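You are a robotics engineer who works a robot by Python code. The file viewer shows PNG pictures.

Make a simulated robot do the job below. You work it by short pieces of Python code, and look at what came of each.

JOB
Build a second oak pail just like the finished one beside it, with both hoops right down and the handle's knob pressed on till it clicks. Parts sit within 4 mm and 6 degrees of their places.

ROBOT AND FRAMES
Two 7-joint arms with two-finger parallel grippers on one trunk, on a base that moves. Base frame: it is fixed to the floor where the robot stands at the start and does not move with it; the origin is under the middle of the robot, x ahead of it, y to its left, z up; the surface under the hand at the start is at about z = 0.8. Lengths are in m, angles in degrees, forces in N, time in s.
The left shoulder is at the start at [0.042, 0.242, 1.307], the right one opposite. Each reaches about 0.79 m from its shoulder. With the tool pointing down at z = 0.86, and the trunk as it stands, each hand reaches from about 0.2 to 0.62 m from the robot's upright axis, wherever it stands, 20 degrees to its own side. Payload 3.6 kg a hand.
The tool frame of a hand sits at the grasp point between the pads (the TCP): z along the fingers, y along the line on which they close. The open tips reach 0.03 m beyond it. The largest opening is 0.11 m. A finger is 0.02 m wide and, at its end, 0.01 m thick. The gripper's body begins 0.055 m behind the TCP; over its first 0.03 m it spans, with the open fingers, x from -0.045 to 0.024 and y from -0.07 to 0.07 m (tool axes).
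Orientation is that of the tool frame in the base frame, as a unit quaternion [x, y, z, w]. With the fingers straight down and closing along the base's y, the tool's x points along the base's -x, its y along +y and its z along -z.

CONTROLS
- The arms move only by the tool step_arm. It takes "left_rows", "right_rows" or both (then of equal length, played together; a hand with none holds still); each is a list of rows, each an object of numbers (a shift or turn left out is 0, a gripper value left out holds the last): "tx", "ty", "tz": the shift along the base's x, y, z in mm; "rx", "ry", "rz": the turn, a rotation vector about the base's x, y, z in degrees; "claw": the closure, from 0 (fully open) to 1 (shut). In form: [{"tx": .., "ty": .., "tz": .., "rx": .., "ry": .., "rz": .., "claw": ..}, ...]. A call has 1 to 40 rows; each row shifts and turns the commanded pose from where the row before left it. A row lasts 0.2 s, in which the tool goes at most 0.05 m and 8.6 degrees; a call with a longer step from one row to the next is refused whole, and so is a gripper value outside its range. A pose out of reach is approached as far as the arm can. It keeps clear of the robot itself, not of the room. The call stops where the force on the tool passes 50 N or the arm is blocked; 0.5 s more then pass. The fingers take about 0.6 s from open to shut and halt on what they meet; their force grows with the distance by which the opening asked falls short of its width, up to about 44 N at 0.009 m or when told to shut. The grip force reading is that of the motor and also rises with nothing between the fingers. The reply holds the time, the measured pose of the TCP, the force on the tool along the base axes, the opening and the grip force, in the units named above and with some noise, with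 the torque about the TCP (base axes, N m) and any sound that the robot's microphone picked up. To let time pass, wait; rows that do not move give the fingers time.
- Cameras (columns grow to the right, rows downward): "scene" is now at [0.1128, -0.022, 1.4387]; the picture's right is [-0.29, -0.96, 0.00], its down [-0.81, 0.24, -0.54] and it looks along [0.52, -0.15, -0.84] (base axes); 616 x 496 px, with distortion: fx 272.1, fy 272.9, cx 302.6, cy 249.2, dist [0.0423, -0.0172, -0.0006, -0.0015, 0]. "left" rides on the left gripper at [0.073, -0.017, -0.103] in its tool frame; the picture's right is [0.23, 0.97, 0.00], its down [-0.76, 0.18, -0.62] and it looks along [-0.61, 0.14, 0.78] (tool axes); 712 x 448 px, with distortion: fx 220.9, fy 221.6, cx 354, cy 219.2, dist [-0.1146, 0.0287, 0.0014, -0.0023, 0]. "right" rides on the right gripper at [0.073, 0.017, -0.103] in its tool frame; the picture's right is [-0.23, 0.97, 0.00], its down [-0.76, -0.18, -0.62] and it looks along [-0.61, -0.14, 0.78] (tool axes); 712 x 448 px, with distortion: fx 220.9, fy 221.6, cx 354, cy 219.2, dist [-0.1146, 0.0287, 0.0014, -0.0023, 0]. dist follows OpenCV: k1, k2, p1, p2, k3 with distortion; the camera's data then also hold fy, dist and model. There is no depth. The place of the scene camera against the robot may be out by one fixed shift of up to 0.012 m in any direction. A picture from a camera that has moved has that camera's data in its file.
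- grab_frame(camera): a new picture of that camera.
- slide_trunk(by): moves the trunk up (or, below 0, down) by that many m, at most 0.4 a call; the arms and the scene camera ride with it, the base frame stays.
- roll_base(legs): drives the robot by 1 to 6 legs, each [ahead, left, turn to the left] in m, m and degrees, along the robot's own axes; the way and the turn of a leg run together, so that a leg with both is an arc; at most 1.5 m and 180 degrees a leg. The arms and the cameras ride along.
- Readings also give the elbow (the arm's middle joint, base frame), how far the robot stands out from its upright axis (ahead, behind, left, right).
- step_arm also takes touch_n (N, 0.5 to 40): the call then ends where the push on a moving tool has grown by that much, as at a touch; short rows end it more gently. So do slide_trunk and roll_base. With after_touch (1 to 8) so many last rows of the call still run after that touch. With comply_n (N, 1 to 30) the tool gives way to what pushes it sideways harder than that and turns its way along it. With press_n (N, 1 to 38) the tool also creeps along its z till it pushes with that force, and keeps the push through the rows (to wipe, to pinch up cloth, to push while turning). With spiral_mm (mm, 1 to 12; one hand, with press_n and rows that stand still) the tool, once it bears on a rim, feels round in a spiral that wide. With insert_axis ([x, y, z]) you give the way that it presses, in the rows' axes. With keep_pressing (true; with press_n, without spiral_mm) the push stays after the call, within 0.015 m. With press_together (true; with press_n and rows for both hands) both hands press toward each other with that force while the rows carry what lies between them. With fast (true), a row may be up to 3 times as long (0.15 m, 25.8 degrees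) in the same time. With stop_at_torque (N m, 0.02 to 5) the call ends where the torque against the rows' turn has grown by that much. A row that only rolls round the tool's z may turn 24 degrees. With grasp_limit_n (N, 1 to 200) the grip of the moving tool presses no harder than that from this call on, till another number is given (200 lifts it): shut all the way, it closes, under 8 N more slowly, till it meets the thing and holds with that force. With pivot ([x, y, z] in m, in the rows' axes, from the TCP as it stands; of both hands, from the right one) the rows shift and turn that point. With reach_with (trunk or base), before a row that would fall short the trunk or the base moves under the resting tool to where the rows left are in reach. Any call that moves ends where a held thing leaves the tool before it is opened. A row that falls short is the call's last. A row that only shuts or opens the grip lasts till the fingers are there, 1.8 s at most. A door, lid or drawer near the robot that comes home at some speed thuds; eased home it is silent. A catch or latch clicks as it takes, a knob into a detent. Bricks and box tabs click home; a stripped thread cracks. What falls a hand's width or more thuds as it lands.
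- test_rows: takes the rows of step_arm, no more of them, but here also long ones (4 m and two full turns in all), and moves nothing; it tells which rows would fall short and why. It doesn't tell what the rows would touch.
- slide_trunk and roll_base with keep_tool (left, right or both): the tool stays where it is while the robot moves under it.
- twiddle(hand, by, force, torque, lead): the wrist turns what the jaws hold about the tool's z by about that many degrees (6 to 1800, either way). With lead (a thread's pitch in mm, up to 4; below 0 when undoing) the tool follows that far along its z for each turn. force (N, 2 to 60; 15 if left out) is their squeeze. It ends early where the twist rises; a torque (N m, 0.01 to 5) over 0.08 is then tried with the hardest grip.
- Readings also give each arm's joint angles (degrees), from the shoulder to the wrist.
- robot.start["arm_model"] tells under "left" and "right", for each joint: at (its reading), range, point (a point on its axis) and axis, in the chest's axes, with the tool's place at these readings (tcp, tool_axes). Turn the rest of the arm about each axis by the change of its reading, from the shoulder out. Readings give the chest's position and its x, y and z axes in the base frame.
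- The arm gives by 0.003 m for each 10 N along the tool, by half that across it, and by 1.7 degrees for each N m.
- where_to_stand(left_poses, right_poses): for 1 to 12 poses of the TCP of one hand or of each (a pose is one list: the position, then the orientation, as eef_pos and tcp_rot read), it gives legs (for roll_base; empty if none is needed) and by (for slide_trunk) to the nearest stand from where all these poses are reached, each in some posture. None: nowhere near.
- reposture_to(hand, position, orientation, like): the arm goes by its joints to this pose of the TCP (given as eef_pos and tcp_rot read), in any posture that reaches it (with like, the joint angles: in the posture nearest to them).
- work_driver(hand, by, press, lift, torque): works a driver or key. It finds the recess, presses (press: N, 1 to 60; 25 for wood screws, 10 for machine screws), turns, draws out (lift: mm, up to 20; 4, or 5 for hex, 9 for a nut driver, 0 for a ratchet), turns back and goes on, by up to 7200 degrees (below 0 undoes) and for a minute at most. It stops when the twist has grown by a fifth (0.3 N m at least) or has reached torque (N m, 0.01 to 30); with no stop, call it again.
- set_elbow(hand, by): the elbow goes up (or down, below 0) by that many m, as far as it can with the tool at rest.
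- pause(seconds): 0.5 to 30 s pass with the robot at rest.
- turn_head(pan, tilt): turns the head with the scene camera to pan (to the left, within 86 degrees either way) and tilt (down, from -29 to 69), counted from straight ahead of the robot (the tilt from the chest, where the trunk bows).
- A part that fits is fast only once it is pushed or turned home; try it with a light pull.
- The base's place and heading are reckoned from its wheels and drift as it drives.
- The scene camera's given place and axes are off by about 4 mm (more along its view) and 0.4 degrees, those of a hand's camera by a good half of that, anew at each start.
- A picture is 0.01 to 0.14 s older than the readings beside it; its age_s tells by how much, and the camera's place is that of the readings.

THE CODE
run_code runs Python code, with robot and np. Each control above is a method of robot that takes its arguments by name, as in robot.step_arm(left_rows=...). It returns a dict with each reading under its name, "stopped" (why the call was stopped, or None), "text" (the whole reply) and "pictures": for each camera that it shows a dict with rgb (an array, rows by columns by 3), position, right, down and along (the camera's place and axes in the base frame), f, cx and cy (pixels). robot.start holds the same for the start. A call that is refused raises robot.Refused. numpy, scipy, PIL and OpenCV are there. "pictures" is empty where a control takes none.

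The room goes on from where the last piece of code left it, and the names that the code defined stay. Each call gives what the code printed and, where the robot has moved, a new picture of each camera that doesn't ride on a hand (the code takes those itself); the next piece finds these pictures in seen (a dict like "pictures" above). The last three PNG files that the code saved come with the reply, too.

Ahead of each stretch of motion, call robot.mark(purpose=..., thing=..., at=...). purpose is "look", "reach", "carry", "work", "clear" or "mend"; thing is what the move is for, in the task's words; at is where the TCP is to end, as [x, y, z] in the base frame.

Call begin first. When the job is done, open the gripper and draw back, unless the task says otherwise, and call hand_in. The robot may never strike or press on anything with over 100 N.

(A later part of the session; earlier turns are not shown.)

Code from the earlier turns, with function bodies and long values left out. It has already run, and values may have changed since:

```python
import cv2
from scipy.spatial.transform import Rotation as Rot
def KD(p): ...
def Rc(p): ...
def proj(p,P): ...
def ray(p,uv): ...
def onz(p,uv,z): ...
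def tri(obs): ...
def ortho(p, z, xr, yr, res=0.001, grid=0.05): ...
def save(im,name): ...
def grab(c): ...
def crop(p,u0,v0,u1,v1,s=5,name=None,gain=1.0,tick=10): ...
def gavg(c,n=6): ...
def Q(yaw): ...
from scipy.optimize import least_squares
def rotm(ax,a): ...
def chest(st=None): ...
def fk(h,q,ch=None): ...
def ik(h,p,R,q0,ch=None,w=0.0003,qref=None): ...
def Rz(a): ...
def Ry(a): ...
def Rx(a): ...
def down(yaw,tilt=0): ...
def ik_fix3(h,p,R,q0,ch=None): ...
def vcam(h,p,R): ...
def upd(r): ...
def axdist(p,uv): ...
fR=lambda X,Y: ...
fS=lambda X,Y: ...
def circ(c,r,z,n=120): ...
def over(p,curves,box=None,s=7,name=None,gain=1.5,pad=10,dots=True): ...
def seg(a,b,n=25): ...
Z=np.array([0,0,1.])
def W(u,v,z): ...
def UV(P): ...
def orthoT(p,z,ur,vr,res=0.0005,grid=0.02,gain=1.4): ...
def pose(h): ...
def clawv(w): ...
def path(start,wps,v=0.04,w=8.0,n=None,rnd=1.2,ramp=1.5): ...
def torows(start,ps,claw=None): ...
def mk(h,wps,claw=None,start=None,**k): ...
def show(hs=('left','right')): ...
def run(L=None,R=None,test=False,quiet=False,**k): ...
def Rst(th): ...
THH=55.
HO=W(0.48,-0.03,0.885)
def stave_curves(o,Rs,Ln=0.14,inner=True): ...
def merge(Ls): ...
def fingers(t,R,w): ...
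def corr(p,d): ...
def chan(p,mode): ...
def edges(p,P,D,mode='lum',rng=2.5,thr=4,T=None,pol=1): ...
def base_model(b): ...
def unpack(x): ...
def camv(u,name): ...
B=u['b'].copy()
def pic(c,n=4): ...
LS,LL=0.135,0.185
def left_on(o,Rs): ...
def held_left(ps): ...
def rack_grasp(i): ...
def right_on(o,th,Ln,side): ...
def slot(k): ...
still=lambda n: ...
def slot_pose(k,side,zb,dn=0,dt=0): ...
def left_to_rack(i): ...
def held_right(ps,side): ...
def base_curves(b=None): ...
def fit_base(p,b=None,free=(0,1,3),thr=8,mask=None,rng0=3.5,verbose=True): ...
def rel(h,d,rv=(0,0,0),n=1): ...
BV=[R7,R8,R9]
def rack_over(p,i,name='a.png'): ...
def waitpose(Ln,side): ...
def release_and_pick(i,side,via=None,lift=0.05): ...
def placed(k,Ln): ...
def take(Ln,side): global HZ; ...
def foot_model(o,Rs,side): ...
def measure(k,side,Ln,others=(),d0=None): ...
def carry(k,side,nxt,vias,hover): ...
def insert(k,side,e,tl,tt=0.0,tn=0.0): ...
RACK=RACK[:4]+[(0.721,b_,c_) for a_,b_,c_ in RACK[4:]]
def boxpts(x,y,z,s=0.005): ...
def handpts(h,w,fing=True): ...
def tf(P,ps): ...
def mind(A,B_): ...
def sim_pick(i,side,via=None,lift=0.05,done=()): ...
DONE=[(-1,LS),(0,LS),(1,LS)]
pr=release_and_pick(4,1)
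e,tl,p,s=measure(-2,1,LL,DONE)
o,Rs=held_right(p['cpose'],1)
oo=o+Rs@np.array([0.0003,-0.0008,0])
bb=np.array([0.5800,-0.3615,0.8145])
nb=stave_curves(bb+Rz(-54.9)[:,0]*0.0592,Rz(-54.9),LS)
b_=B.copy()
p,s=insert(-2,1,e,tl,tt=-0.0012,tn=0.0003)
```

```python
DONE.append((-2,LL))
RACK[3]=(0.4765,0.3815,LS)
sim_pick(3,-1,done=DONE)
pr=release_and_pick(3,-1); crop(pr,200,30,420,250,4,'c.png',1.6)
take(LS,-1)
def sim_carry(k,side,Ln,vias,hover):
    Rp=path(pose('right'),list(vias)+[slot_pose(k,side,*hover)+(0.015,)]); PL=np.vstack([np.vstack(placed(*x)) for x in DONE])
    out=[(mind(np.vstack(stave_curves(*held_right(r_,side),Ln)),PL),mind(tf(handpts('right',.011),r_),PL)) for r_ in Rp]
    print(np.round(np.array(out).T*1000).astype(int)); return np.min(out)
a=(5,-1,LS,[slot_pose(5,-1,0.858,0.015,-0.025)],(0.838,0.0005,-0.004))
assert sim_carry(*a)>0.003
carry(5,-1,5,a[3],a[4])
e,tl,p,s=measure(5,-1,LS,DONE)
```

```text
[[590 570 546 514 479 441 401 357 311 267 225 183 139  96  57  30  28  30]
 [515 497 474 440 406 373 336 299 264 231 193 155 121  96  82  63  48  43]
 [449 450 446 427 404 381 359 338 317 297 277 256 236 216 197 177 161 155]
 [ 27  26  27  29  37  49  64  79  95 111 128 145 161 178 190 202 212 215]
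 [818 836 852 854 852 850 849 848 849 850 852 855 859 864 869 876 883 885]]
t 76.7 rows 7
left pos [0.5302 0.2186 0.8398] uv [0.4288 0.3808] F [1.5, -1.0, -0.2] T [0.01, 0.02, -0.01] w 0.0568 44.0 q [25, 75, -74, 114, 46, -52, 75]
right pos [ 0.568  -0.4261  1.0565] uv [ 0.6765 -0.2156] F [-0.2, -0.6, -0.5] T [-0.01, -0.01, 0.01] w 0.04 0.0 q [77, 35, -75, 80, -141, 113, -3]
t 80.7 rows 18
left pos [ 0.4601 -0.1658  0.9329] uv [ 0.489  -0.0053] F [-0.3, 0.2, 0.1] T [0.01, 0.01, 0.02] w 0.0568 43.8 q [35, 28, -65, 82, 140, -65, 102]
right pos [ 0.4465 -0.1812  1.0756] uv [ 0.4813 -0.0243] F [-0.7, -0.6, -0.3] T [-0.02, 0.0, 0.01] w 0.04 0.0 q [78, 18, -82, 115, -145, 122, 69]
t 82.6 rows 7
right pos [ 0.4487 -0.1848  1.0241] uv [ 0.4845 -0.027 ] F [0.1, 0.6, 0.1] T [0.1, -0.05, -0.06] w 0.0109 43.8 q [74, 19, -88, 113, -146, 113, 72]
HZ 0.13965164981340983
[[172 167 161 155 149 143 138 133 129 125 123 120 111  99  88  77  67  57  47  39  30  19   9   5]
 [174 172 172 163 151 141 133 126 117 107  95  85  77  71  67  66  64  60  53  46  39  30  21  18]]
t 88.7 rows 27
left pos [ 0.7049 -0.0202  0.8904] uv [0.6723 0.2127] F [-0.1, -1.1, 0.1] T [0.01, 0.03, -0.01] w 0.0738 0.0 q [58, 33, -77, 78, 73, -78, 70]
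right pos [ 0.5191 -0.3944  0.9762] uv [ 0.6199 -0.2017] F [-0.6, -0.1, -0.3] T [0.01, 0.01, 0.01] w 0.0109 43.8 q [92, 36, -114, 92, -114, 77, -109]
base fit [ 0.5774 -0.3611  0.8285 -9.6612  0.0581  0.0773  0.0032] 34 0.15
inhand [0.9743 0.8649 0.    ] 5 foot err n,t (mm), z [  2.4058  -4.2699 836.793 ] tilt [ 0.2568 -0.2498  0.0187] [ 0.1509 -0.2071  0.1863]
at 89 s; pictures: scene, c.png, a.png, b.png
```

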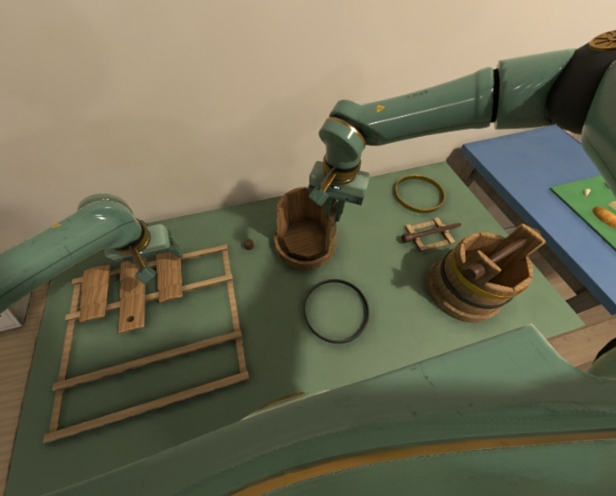

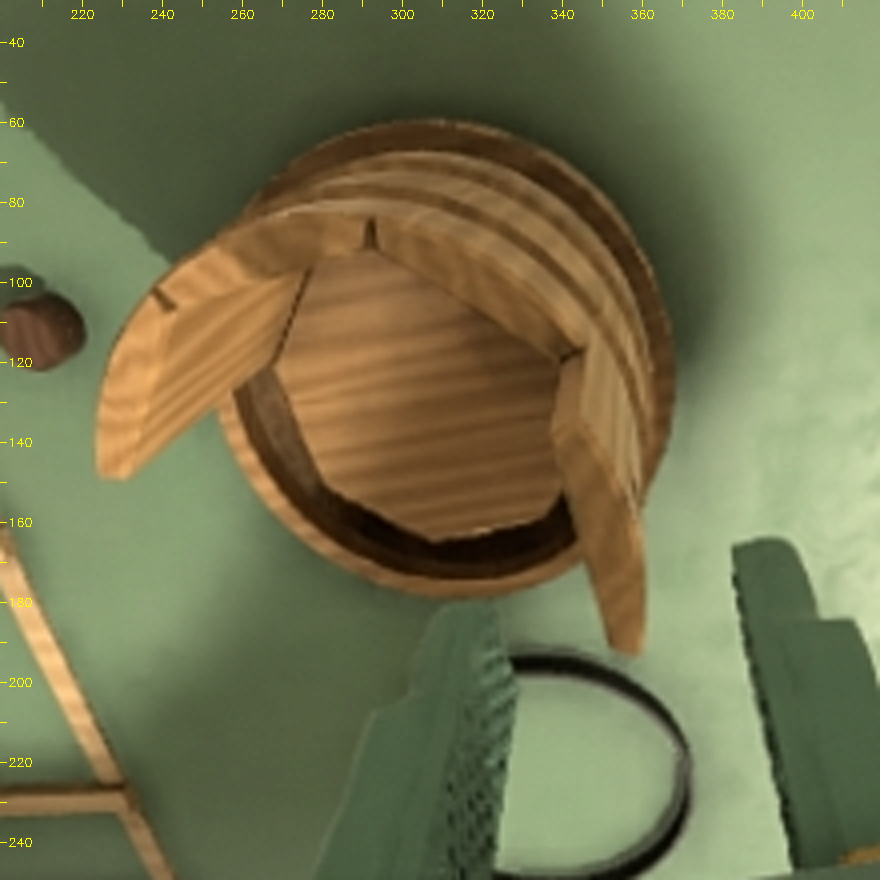

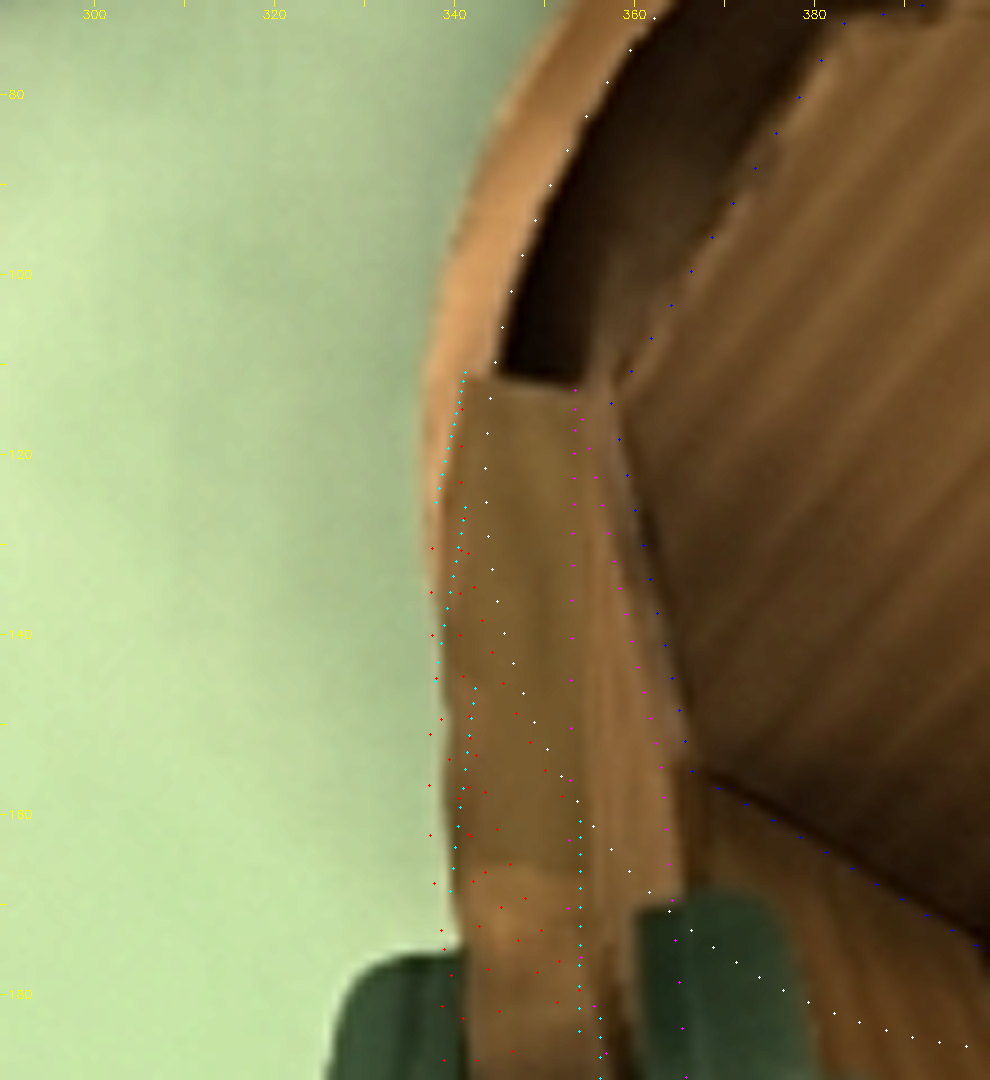

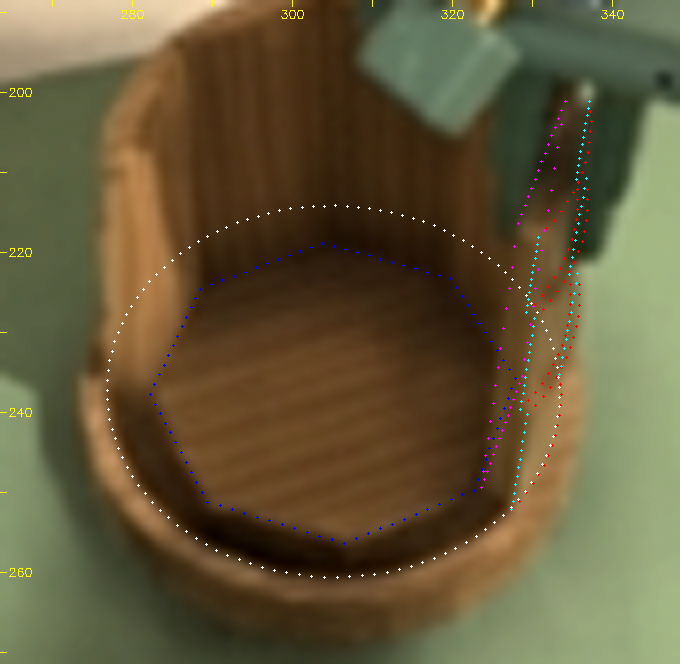

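```python
import inspect
def measure(k,side,Ln,others=(),d0=None):
    p=pic('right'); s=pic('scene'); o,Rs=held_right(p['cpose'],side)
    M=np.zeros(p['rgb'].shape[:2],np.uint8)
    for cs in [stave_curves(o,Rs,Ln)]+[placed(*x) for x in others]:
        X=np.vstack(cs); X=X[X[:,2]>0.835]; cv2.fillConvexPoly(M,cv2.convexHull(proj(p,X).astype(np.int32)),1)
    M=cv2.dilate(M,np.ones((3,3),np.uint8)); mask=lambda q:M[q[:,1].astype(int),q[:,0].astype(int)]==0
    b=B.copy(); b[2]=0.8285; b[3]=-9.9; b=fit_base(p,b,free=(0,1),mask=mask)
    d=np.array([0.00027*side,0,0.])
    for rng in (3.5,1.5):
        P,D,T=[x[:7] for x in foot_model(o+Rs@d,Rs,side)]; i,q,n=edges(p,P,D,'r',rng=rng,thr=6,T=T)
        f=lambda x:np.r_[((proj(p,P[i]+Rs@np.r_[0,x,0]/1000)-q)*n).sum(1),x*0.02]
        if len(i): d[1]+=least_squares(f,np.zeros(1),loss='cauchy',f_scale=0.5).x[0]/1000
    oo=o+Rs@d; th=-9.9+45*k; e=(oo-np.r_[b[:2],0])@Rz(th)-np.array([0.0592,0,0])
    tilt=Rot.from_matrix(Rs@Rz(B[3]+45*k).T).as_rotvec()*57.3; t2=Rot.from_matrix(held_right(pose('right'),side)[1]@Rz(B[3]+45*k).T).as_rotvec()*57.3
    print('inhand',d*1000,len(i),'foot err n,t (mm), z',e*1000,'tilt',tilt,t2)
    over(p,stave_curves(oo,Rs,Ln)+base_curves(b),box=(320,45,480,195),s=8,name='a.png',gain=2.0)
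    over(s,stave_curves(o,Rs,Ln)+base_curves(),s=8,name='b.png',gain=1.5,pad=12)
    BV.append(p)
    return e,(tilt+t2)/2,p,s
e=np.array([0.0012,-0.0038,e[2]])
p,s=insert(5,-1,e,tl,tt=-0.0002)
rack_over(pic('left'),5,'c.png')
```

```text
STOP: stopped in row 9 (right hand): the force on the tool changed by as much as was asked; the commanded pose now lies on the row's line, as far along as the tool got {'stopped in row 9 (right hand)': "the force on the tool changed by as much as was asked; the commanded pose now lies on the row's line, as far along as the tool got"}
t 91.2 rows 9
right pos [ 0.5254 -0.3979  0.9509] uv [ 0.627 -0.203] F [-0.6, -0.4, 1.9] T [-0.02, 0.09, 0.02] w 0.0109 43.9 q [88, 35, -114, 88, -114, 74, -110]
foot z 0.8112483501865901
at 91 s; pictures: scene, a.png, b.png, c.png
```

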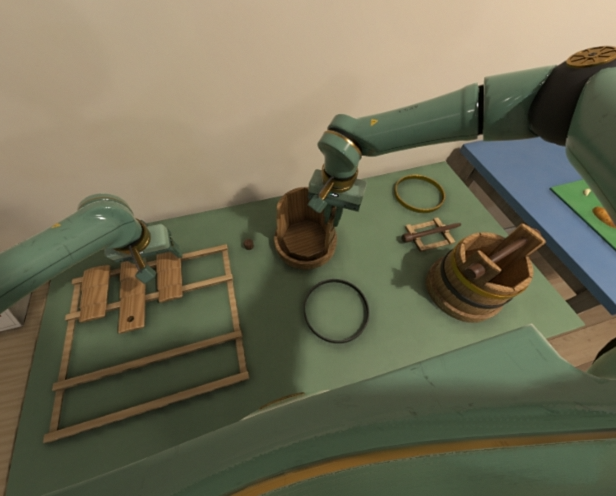

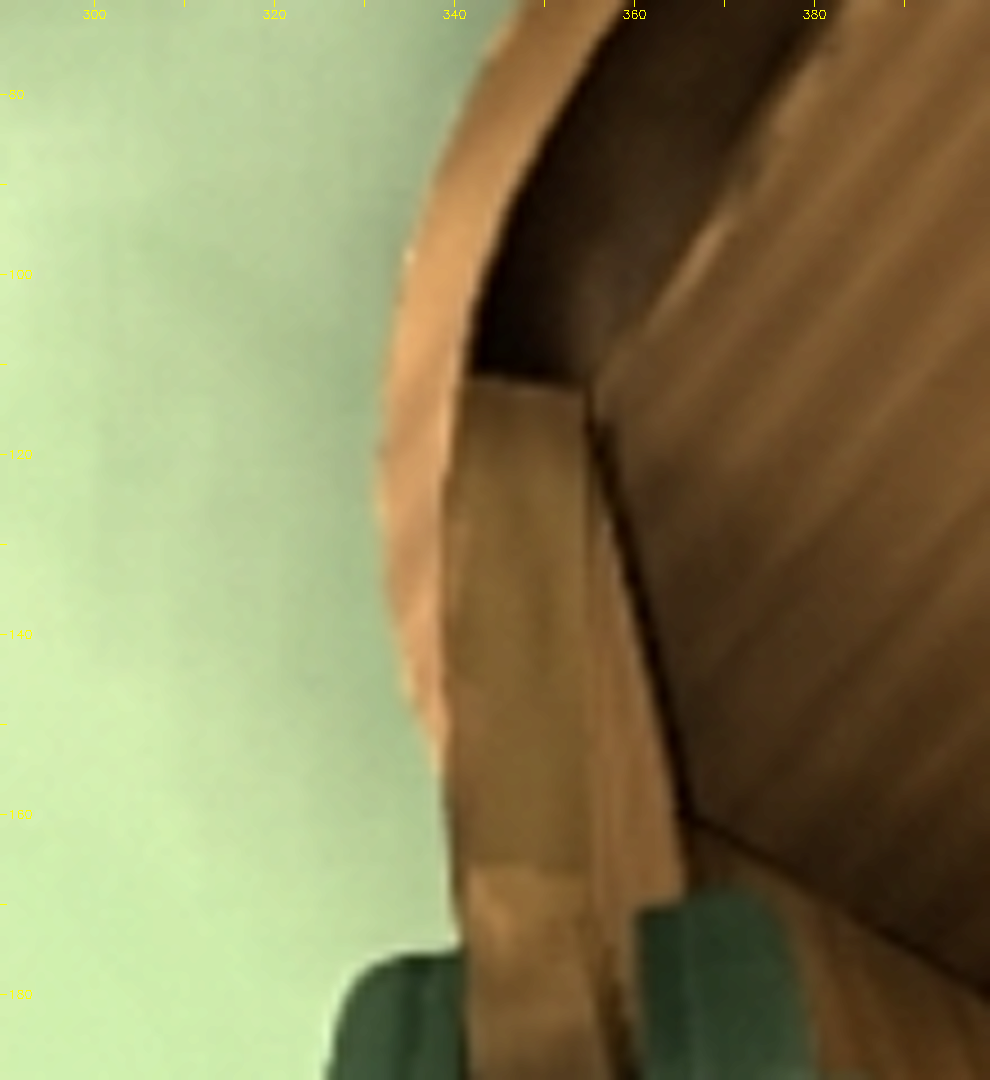

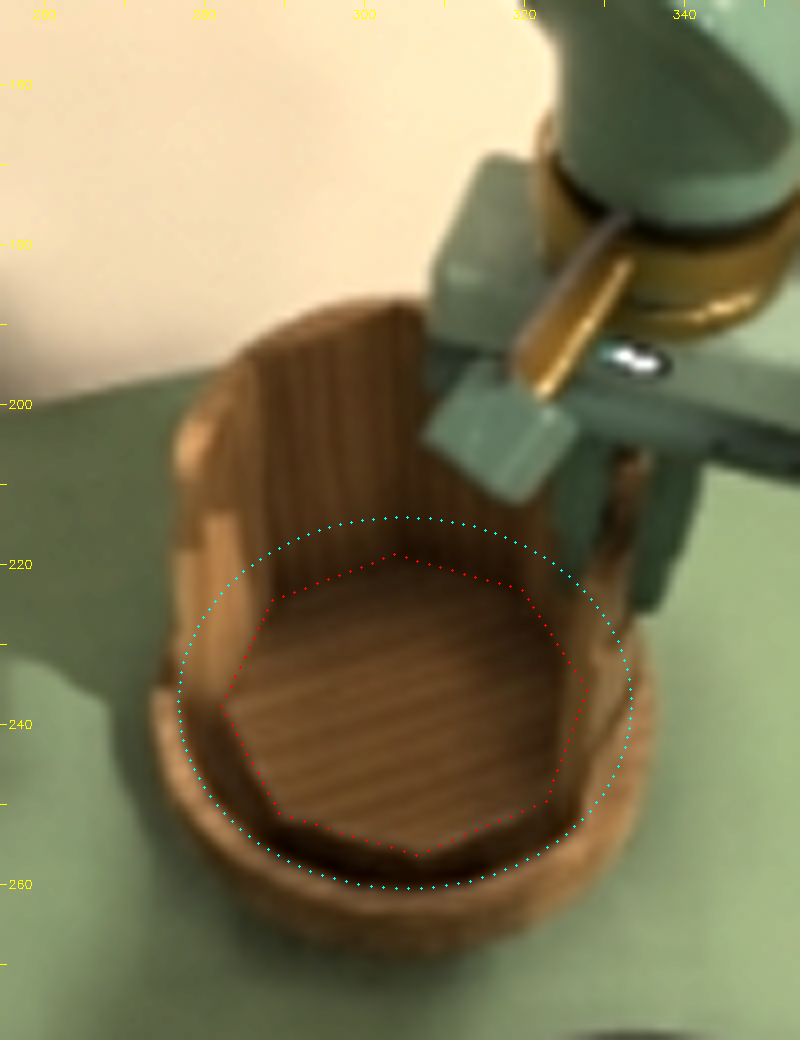

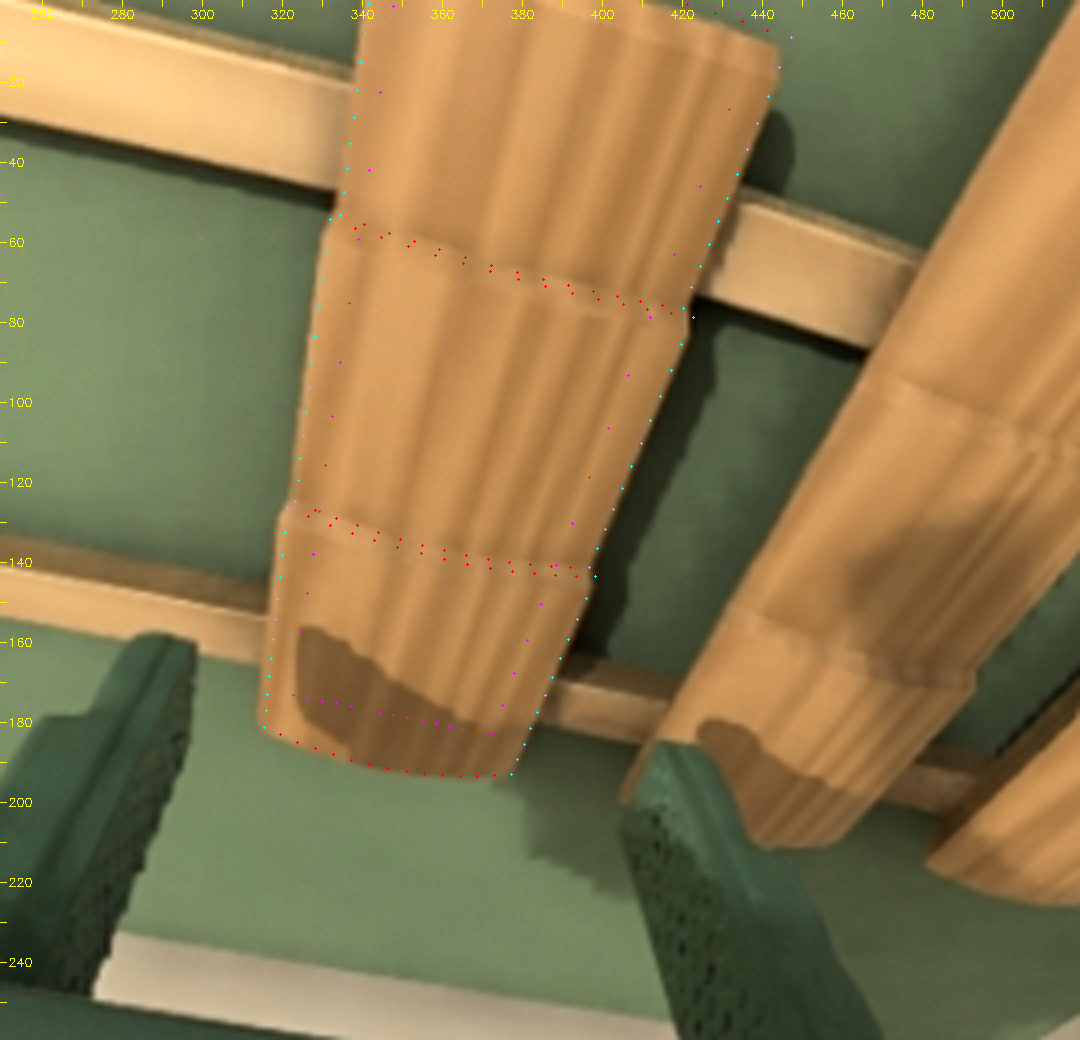

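```python
DONE.append((5,LS))
_sp=sim_pick
def sim_pick2(i,side,via=None,lift=0.05):
    g=rack_grasp(i); Ln=RACK[i][2]; t,R=pose('right'); lh=left_on(HO,Rst(THH))
    Lp=path(g,[(g[0]+0.045*Z,g[1],0.02),lh]); wp=(via or [])+[waitpose(Ln,side)]; s0=(t+lift*Z,R); Rp=path(s0,wp)
    if len(Rp)<len(Lp): Rp=path(s0,wp,n=len(Lp))
    PL=np.vstack([np.vstack(placed(*x)) for x in DONE]); out=[]
    for j in range(len(Rp)):
        l=Lp[min(j,len(Lp)-1)]; S=np.vstack(stave_curves(*held_left(l),Ln)); HL=tf(handpts('left',.057),l); HR=tf(handpts('right',.04),Rp[j])
        out.append((mind(S,HR),mind(HL,HR),mind(np.vstack([S,HL]),PL),mind(HR,PL)))
    print(np.round(np.array(out).min(0)*1000)); return np.min(out)
assert sim_pick2(5,-1)>0.01
pr=release_and_pick(5,-1); crop(pr,300,30,520,250,4,'c.png',1.6)
take(LS,-1)
a=(4,-1,LS,[slot_pose(4,-1,0.858,0.02,-0.02)],(0.838,0.0,-0.004))
assert sim_carry(*a)>0.003
carry(4,-1,7,a[3],a[4])
e,tl,p,s=measure(4,-1,LS,DONE)
```

```text
[ 12.  43. 150.  22.]
t 93.5 rows 7
left pos [ 0.7055 -0.0228  0.8387] uv [0.6738 0.2105] F [0.3, -0.4, 2.3] T [0.1, 0.13, 0.02] w 0.0568 44.0 q [54, 28, -77, 68, 68, -70, 64]
right pos [ 0.5229 -0.3965  1.0004] uv [ 0.6242 -0.2025] F [0.2, 1.5, -0.4] T [0.0, 0.01, -0.02] w 0.0399 0.1 q [95, 37, -113, 92, -113, 79, -111]
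t 98.3 rows 22
left pos [ 0.4594 -0.1627  0.9328] uv [ 0.4874 -0.0026] F [0.7, 0.5, -1.2] T [0.01, 0.0, -0.03] w 0.0568 44.0 q [33, 27, -61, 83, 138, -68, 104]
right pos [ 0.4467 -0.1817  1.078 ] uv [ 0.4816 -0.0247] F [-0.4, -0.1, -0.4] T [-0.01, -0.02, 0.01] w 0.0399 0.1 q [83, 19, -87, 115, -136, 114, 74]
t 100.2 rows 7
right pos [ 0.4484 -0.1795  1.0218] uv [ 0.4825 -0.0221] F [-0.6, 0.0, 0.2] T [0.1, -0.05, 0.03] w 0.0108 43.9 q [78, 18, -92, 112, -141, 109, 76]
HZ 0.13733485825682845
[[175 169 162 156 149 142 136 126 113 100  87  74  61  49  38  27  17   8   5]
 [178 175 168 158 148 138 129 119 108  97  86  76  66  57  48  38  28  21  19]]
t 105.2 rows 22
left pos [0.7591 0.1348 0.8883] uv [0.6725 0.3769] F [0.0, 0.0, 0.3] T [-0.02, 0.0, 0.03] w 0.074 0.1 q [48, 46, -60, 72, 78, -73, 42]
right pos [ 0.5138 -0.346   0.9773] uv [ 0.599  -0.1578] F [1.0, -0.5, 0.6] T [0.0, 0.02, 0.0] w 0.0107 44.0 q [90, 32, -111, 96, -118, 79, -56]
base fit [ 0.5783 -0.3588  0.8285 -9.9     0.0581  0.0773  0.0032] 23 0.32
inhand [-0.27    0.5446  0.    ] 7 foot err n,t (mm), z [  0.084   -1.4322 838.9325] tilt [ 0.2482 -0.0717 -0.0877] [ 0.0739 -0.0876 -0.1166]
at 105 s; pictures: scene, c.png, a.png, b.png
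```

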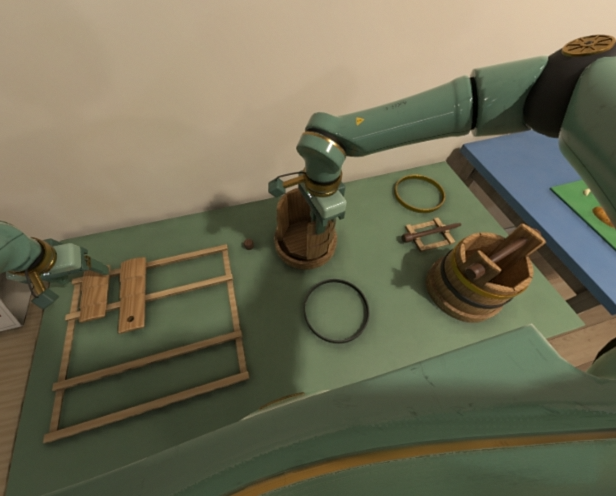

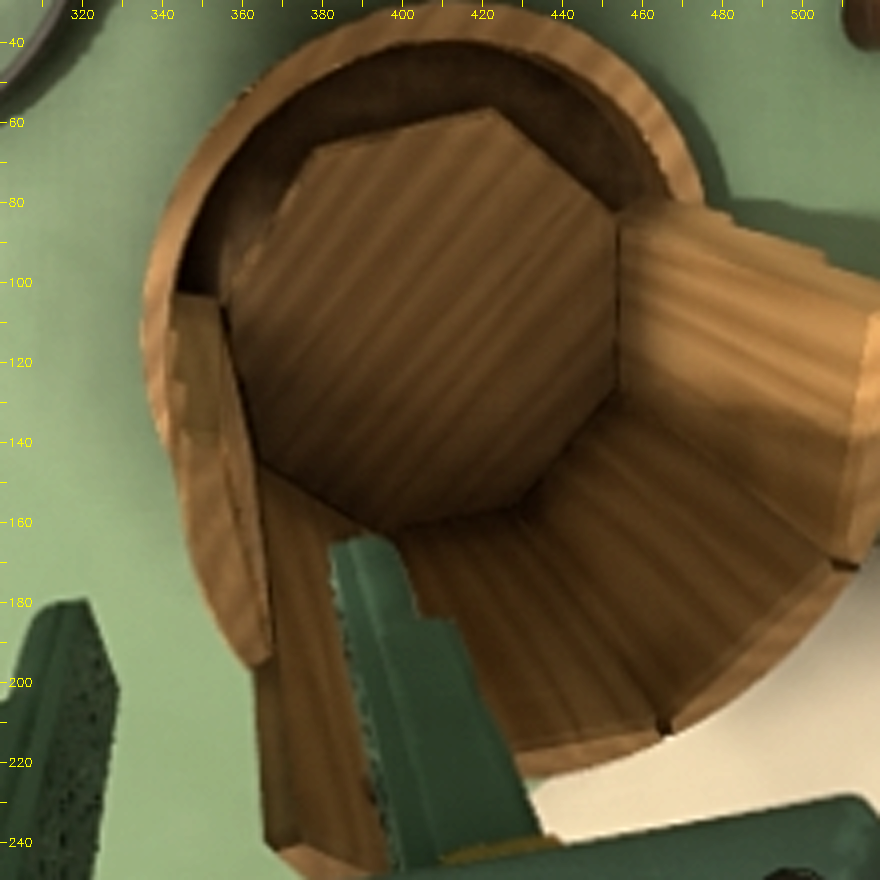

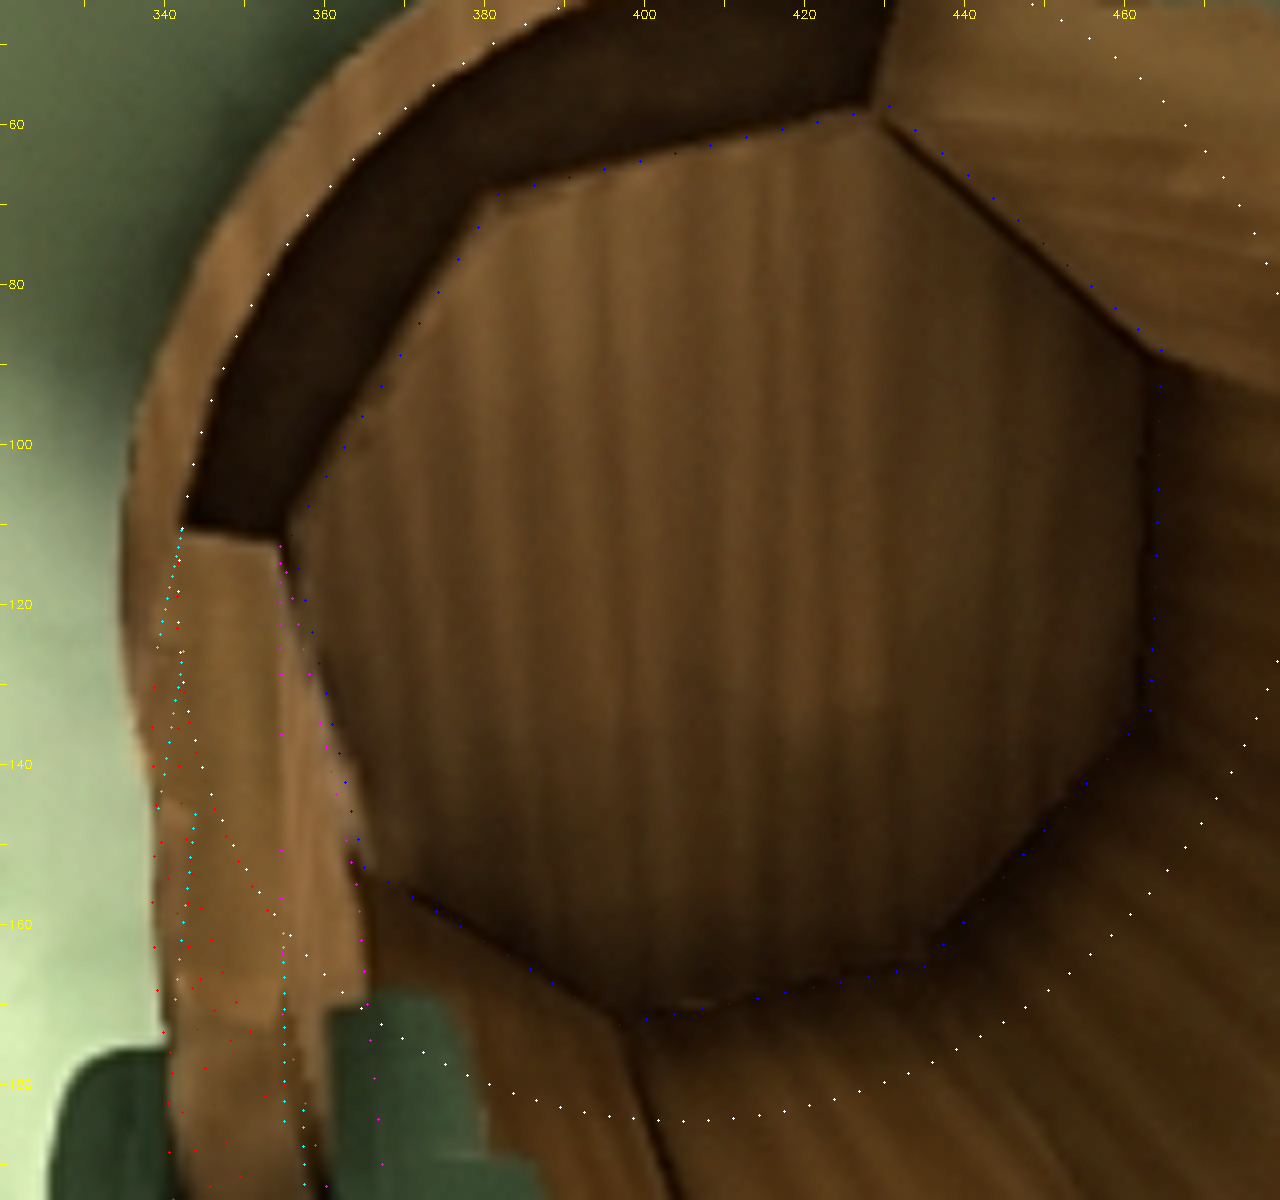

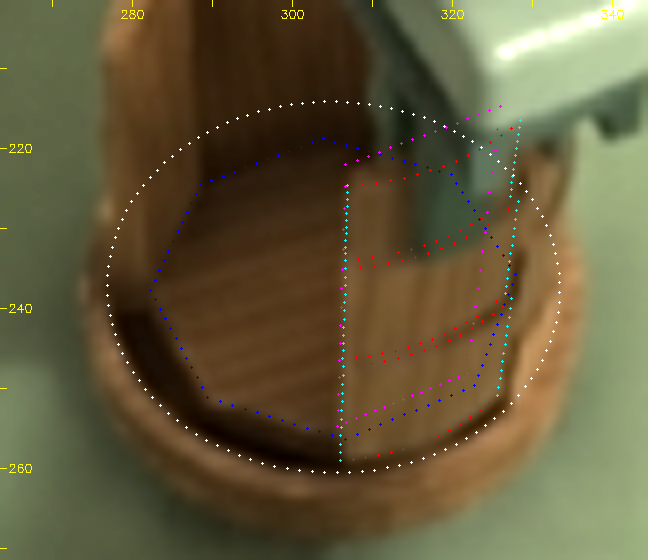

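```python
p,s=insert(4,-1,e,tl,tt=0.0003)
rack_over(pic('left'),7,'c.png')
```

```text
STOP: stopped in row 9 (right hand): the force on the tool changed by as much as was asked; the commanded pose now lies on the row's line, as far along as the tool got {'stopped in row 9 (right hand)': "the force on the tool changed by as much as was asked; the commanded pose now lies on the row's line, as far along as the tool got"}
t 107.7 rows 9
right pos [ 0.5125 -0.3471  0.9501] uv [ 0.5981 -0.1592] F [0.7, 0.2, 1.3] T [0.0, -0.07, -0.02] w 0.0107 43.4 q [87, 32, -112, 93, -120, 76, -56]
foot z 0.8127651417431715
at 108 s; pictures: scene, a.png, b.png, c.png
```

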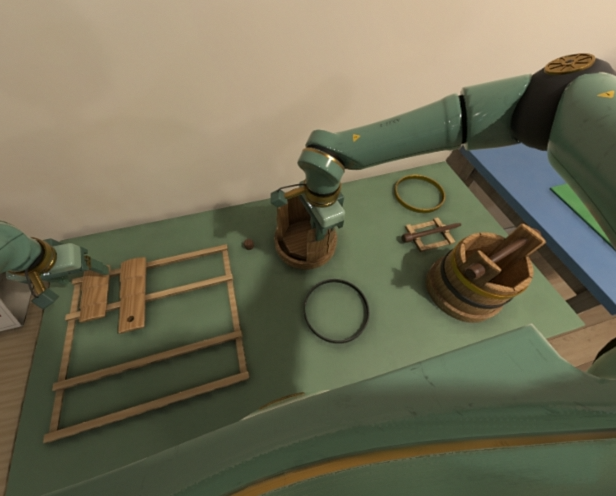

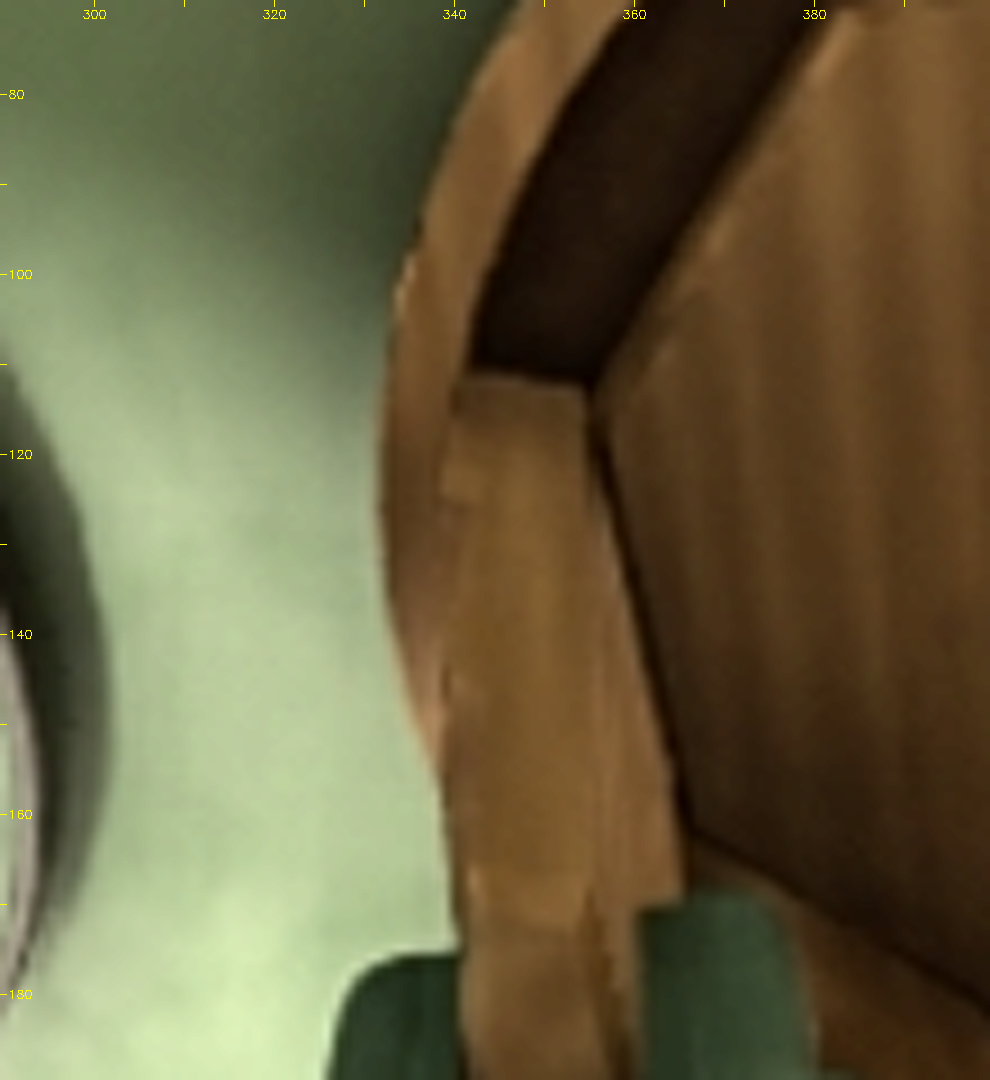

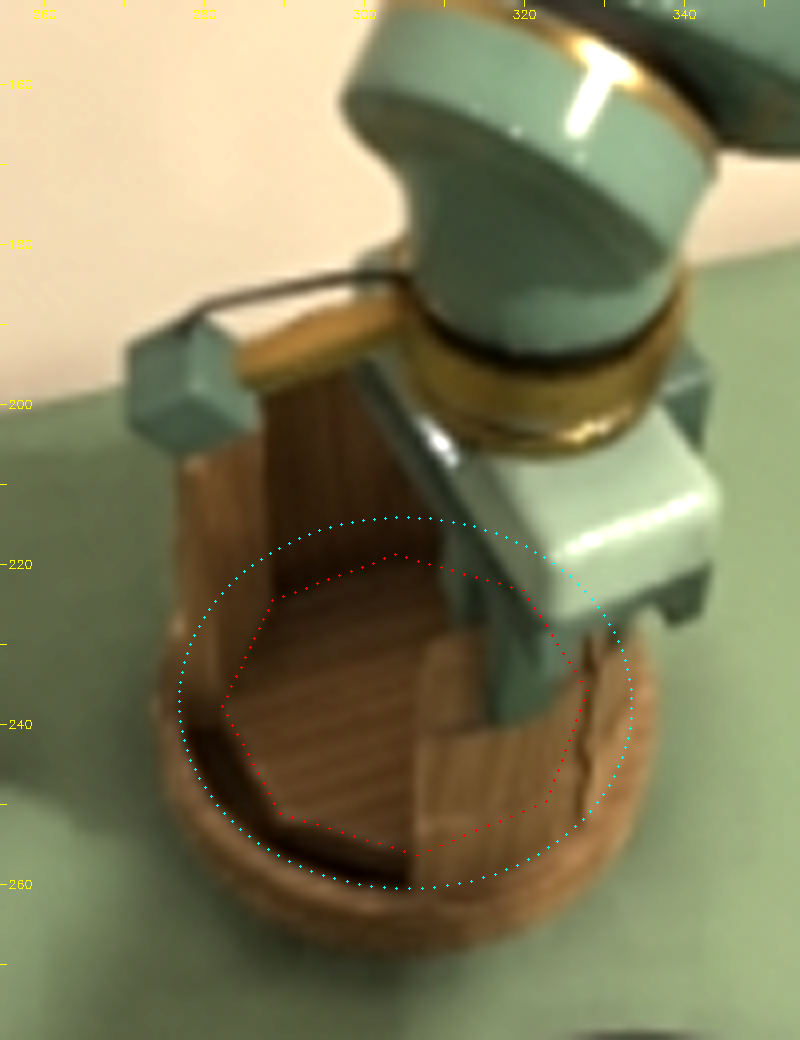

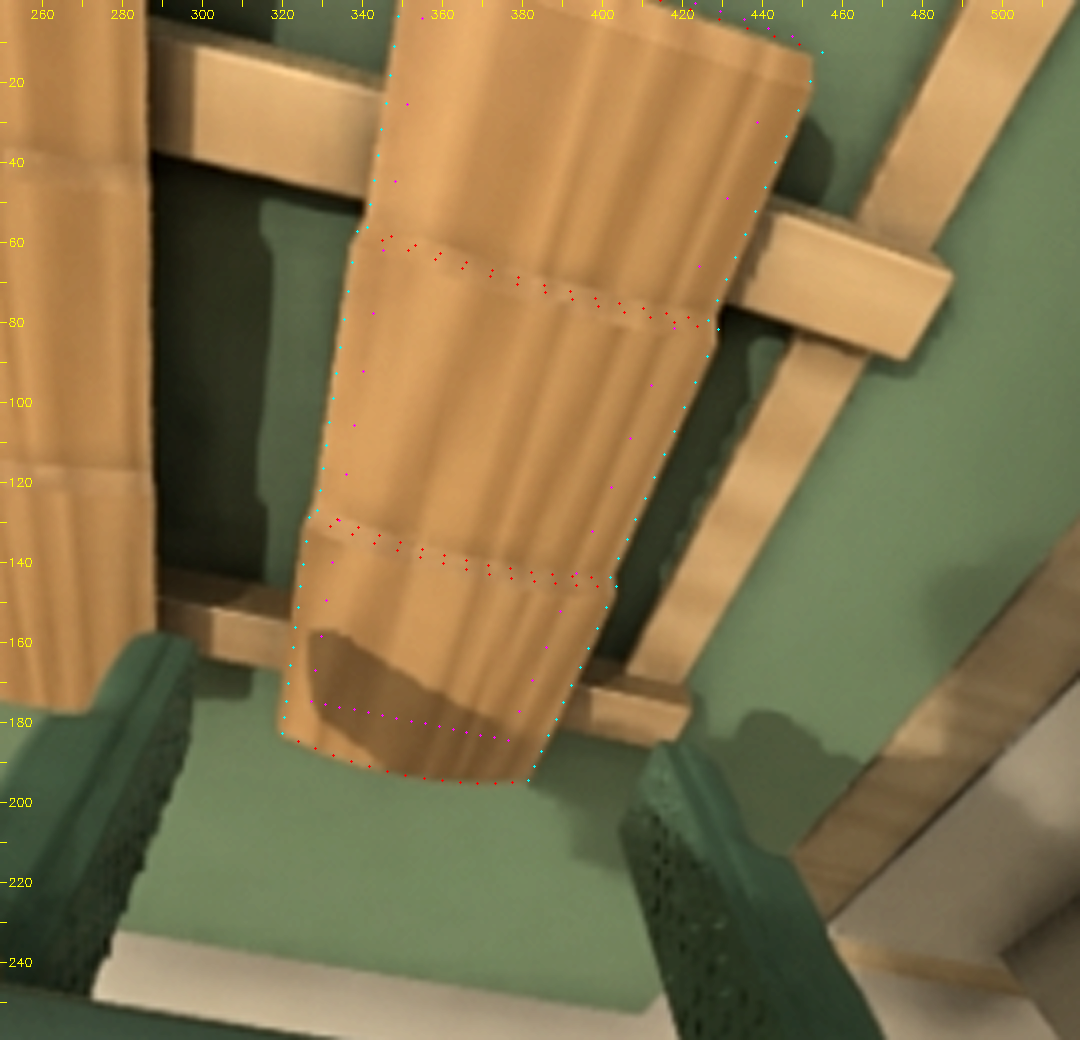

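```python
DONE.append((4,LS))
assert sim_pick2(7,-1)>0.015
pr=release_and_pick(7,-1); crop(pr,300,30,520,250,4,'c.png',1.6)
take(LS,-1)
a=(3,-1,LS,[slot_pose(3,-1,0.858,0.025,-0.012)],(0.838,0.0,-0.004))
assert sim_carry(*a)>0.003
carry(3,-1,6,a[3],a[4])
e,tl,p,s=measure(3,-1,LS,DONE)
```

```text
[ 26.  43. 119.  25.]
t 110.1 rows 7
left pos [0.7591 0.1406 0.8394] uv [0.6706 0.3824] F [-0.5, 0.4, 0.1] T [-0.01, -0.01, -0.02] w 0.057 43.9 q [46, 41, -60, 62, 75, -65, 35]
right pos [ 0.514  -0.3465  1.0001] uv [ 0.5994 -0.1582] F [0.6, 0.7, -0.3] T [0.02, -0.01, 0.0] w 0.0397 0.0 q [93, 34, -111, 98, -117, 82, -57]
t 114.2 rows 18
left pos [ 0.4593 -0.1646  0.937 ] uv [ 0.4879 -0.0044] F [-0.4, -0.3, -1.6] T [0.03, 0.0, 0.01] w 0.057 44.0 q [31, 26, -58, 83, 136, -70, 106]
right pos [ 0.4449 -0.1805  1.0733] uv [ 0.4795 -0.0241] F [0.0, -0.6, 0.8] T [0.03, 0.0, 0.02] w 0.0397 0.0 q [85, 19, -90, 115, -134, 110, 77]
t 115.7 rows 6
right pos [ 0.4473 -0.1831  1.0307] uv [ 0.4826 -0.0258] F [0.6, 1.0, 0.5] T [0.11, -0.09, -0.02] w 0.0107 44.2 q [81, 19, -94, 113, -138, 106, 77]
HZ 0.14219368693581758
[[126 115 104  94  86  77  65  49  34  22  14   8   5]
 [144 130 115 102  89  77  65  52  42  35  26  20  19]]
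t 120.1 rows 19
left pos [0.7338 0.0611 0.8883] uv [0.6729 0.299 ] F [0.8, 0.2, 0.2] T [0.02, -0.01, 0.01] w 0.0738 0.1 q [50, 40, -64, 77, 73, -78, 56]
right pos [ 0.5433 -0.3062  0.9787] uv [ 0.6138 -0.1105] F [0.3, -0.3, 0.8] T [-0.04, -0.01, 0.0] w 0.0107 43.9 q [86, 25, -106, 88, -121, 85, -13]
base fit [ 0.5782 -0.3574  0.8285 -9.9     0.0581  0.0773  0.0032] 12 0.14
inhand [-0.27   -0.2517  0.    ] 7 foot err n,t (mm), z [ -4.064   -0.7034 836.8117] tilt [-0.1925  0.0809  0.0609] [-0.2878  0.1489  0.0846]
at 120 s; pictures: scene, c.png, a.png, b.png
```

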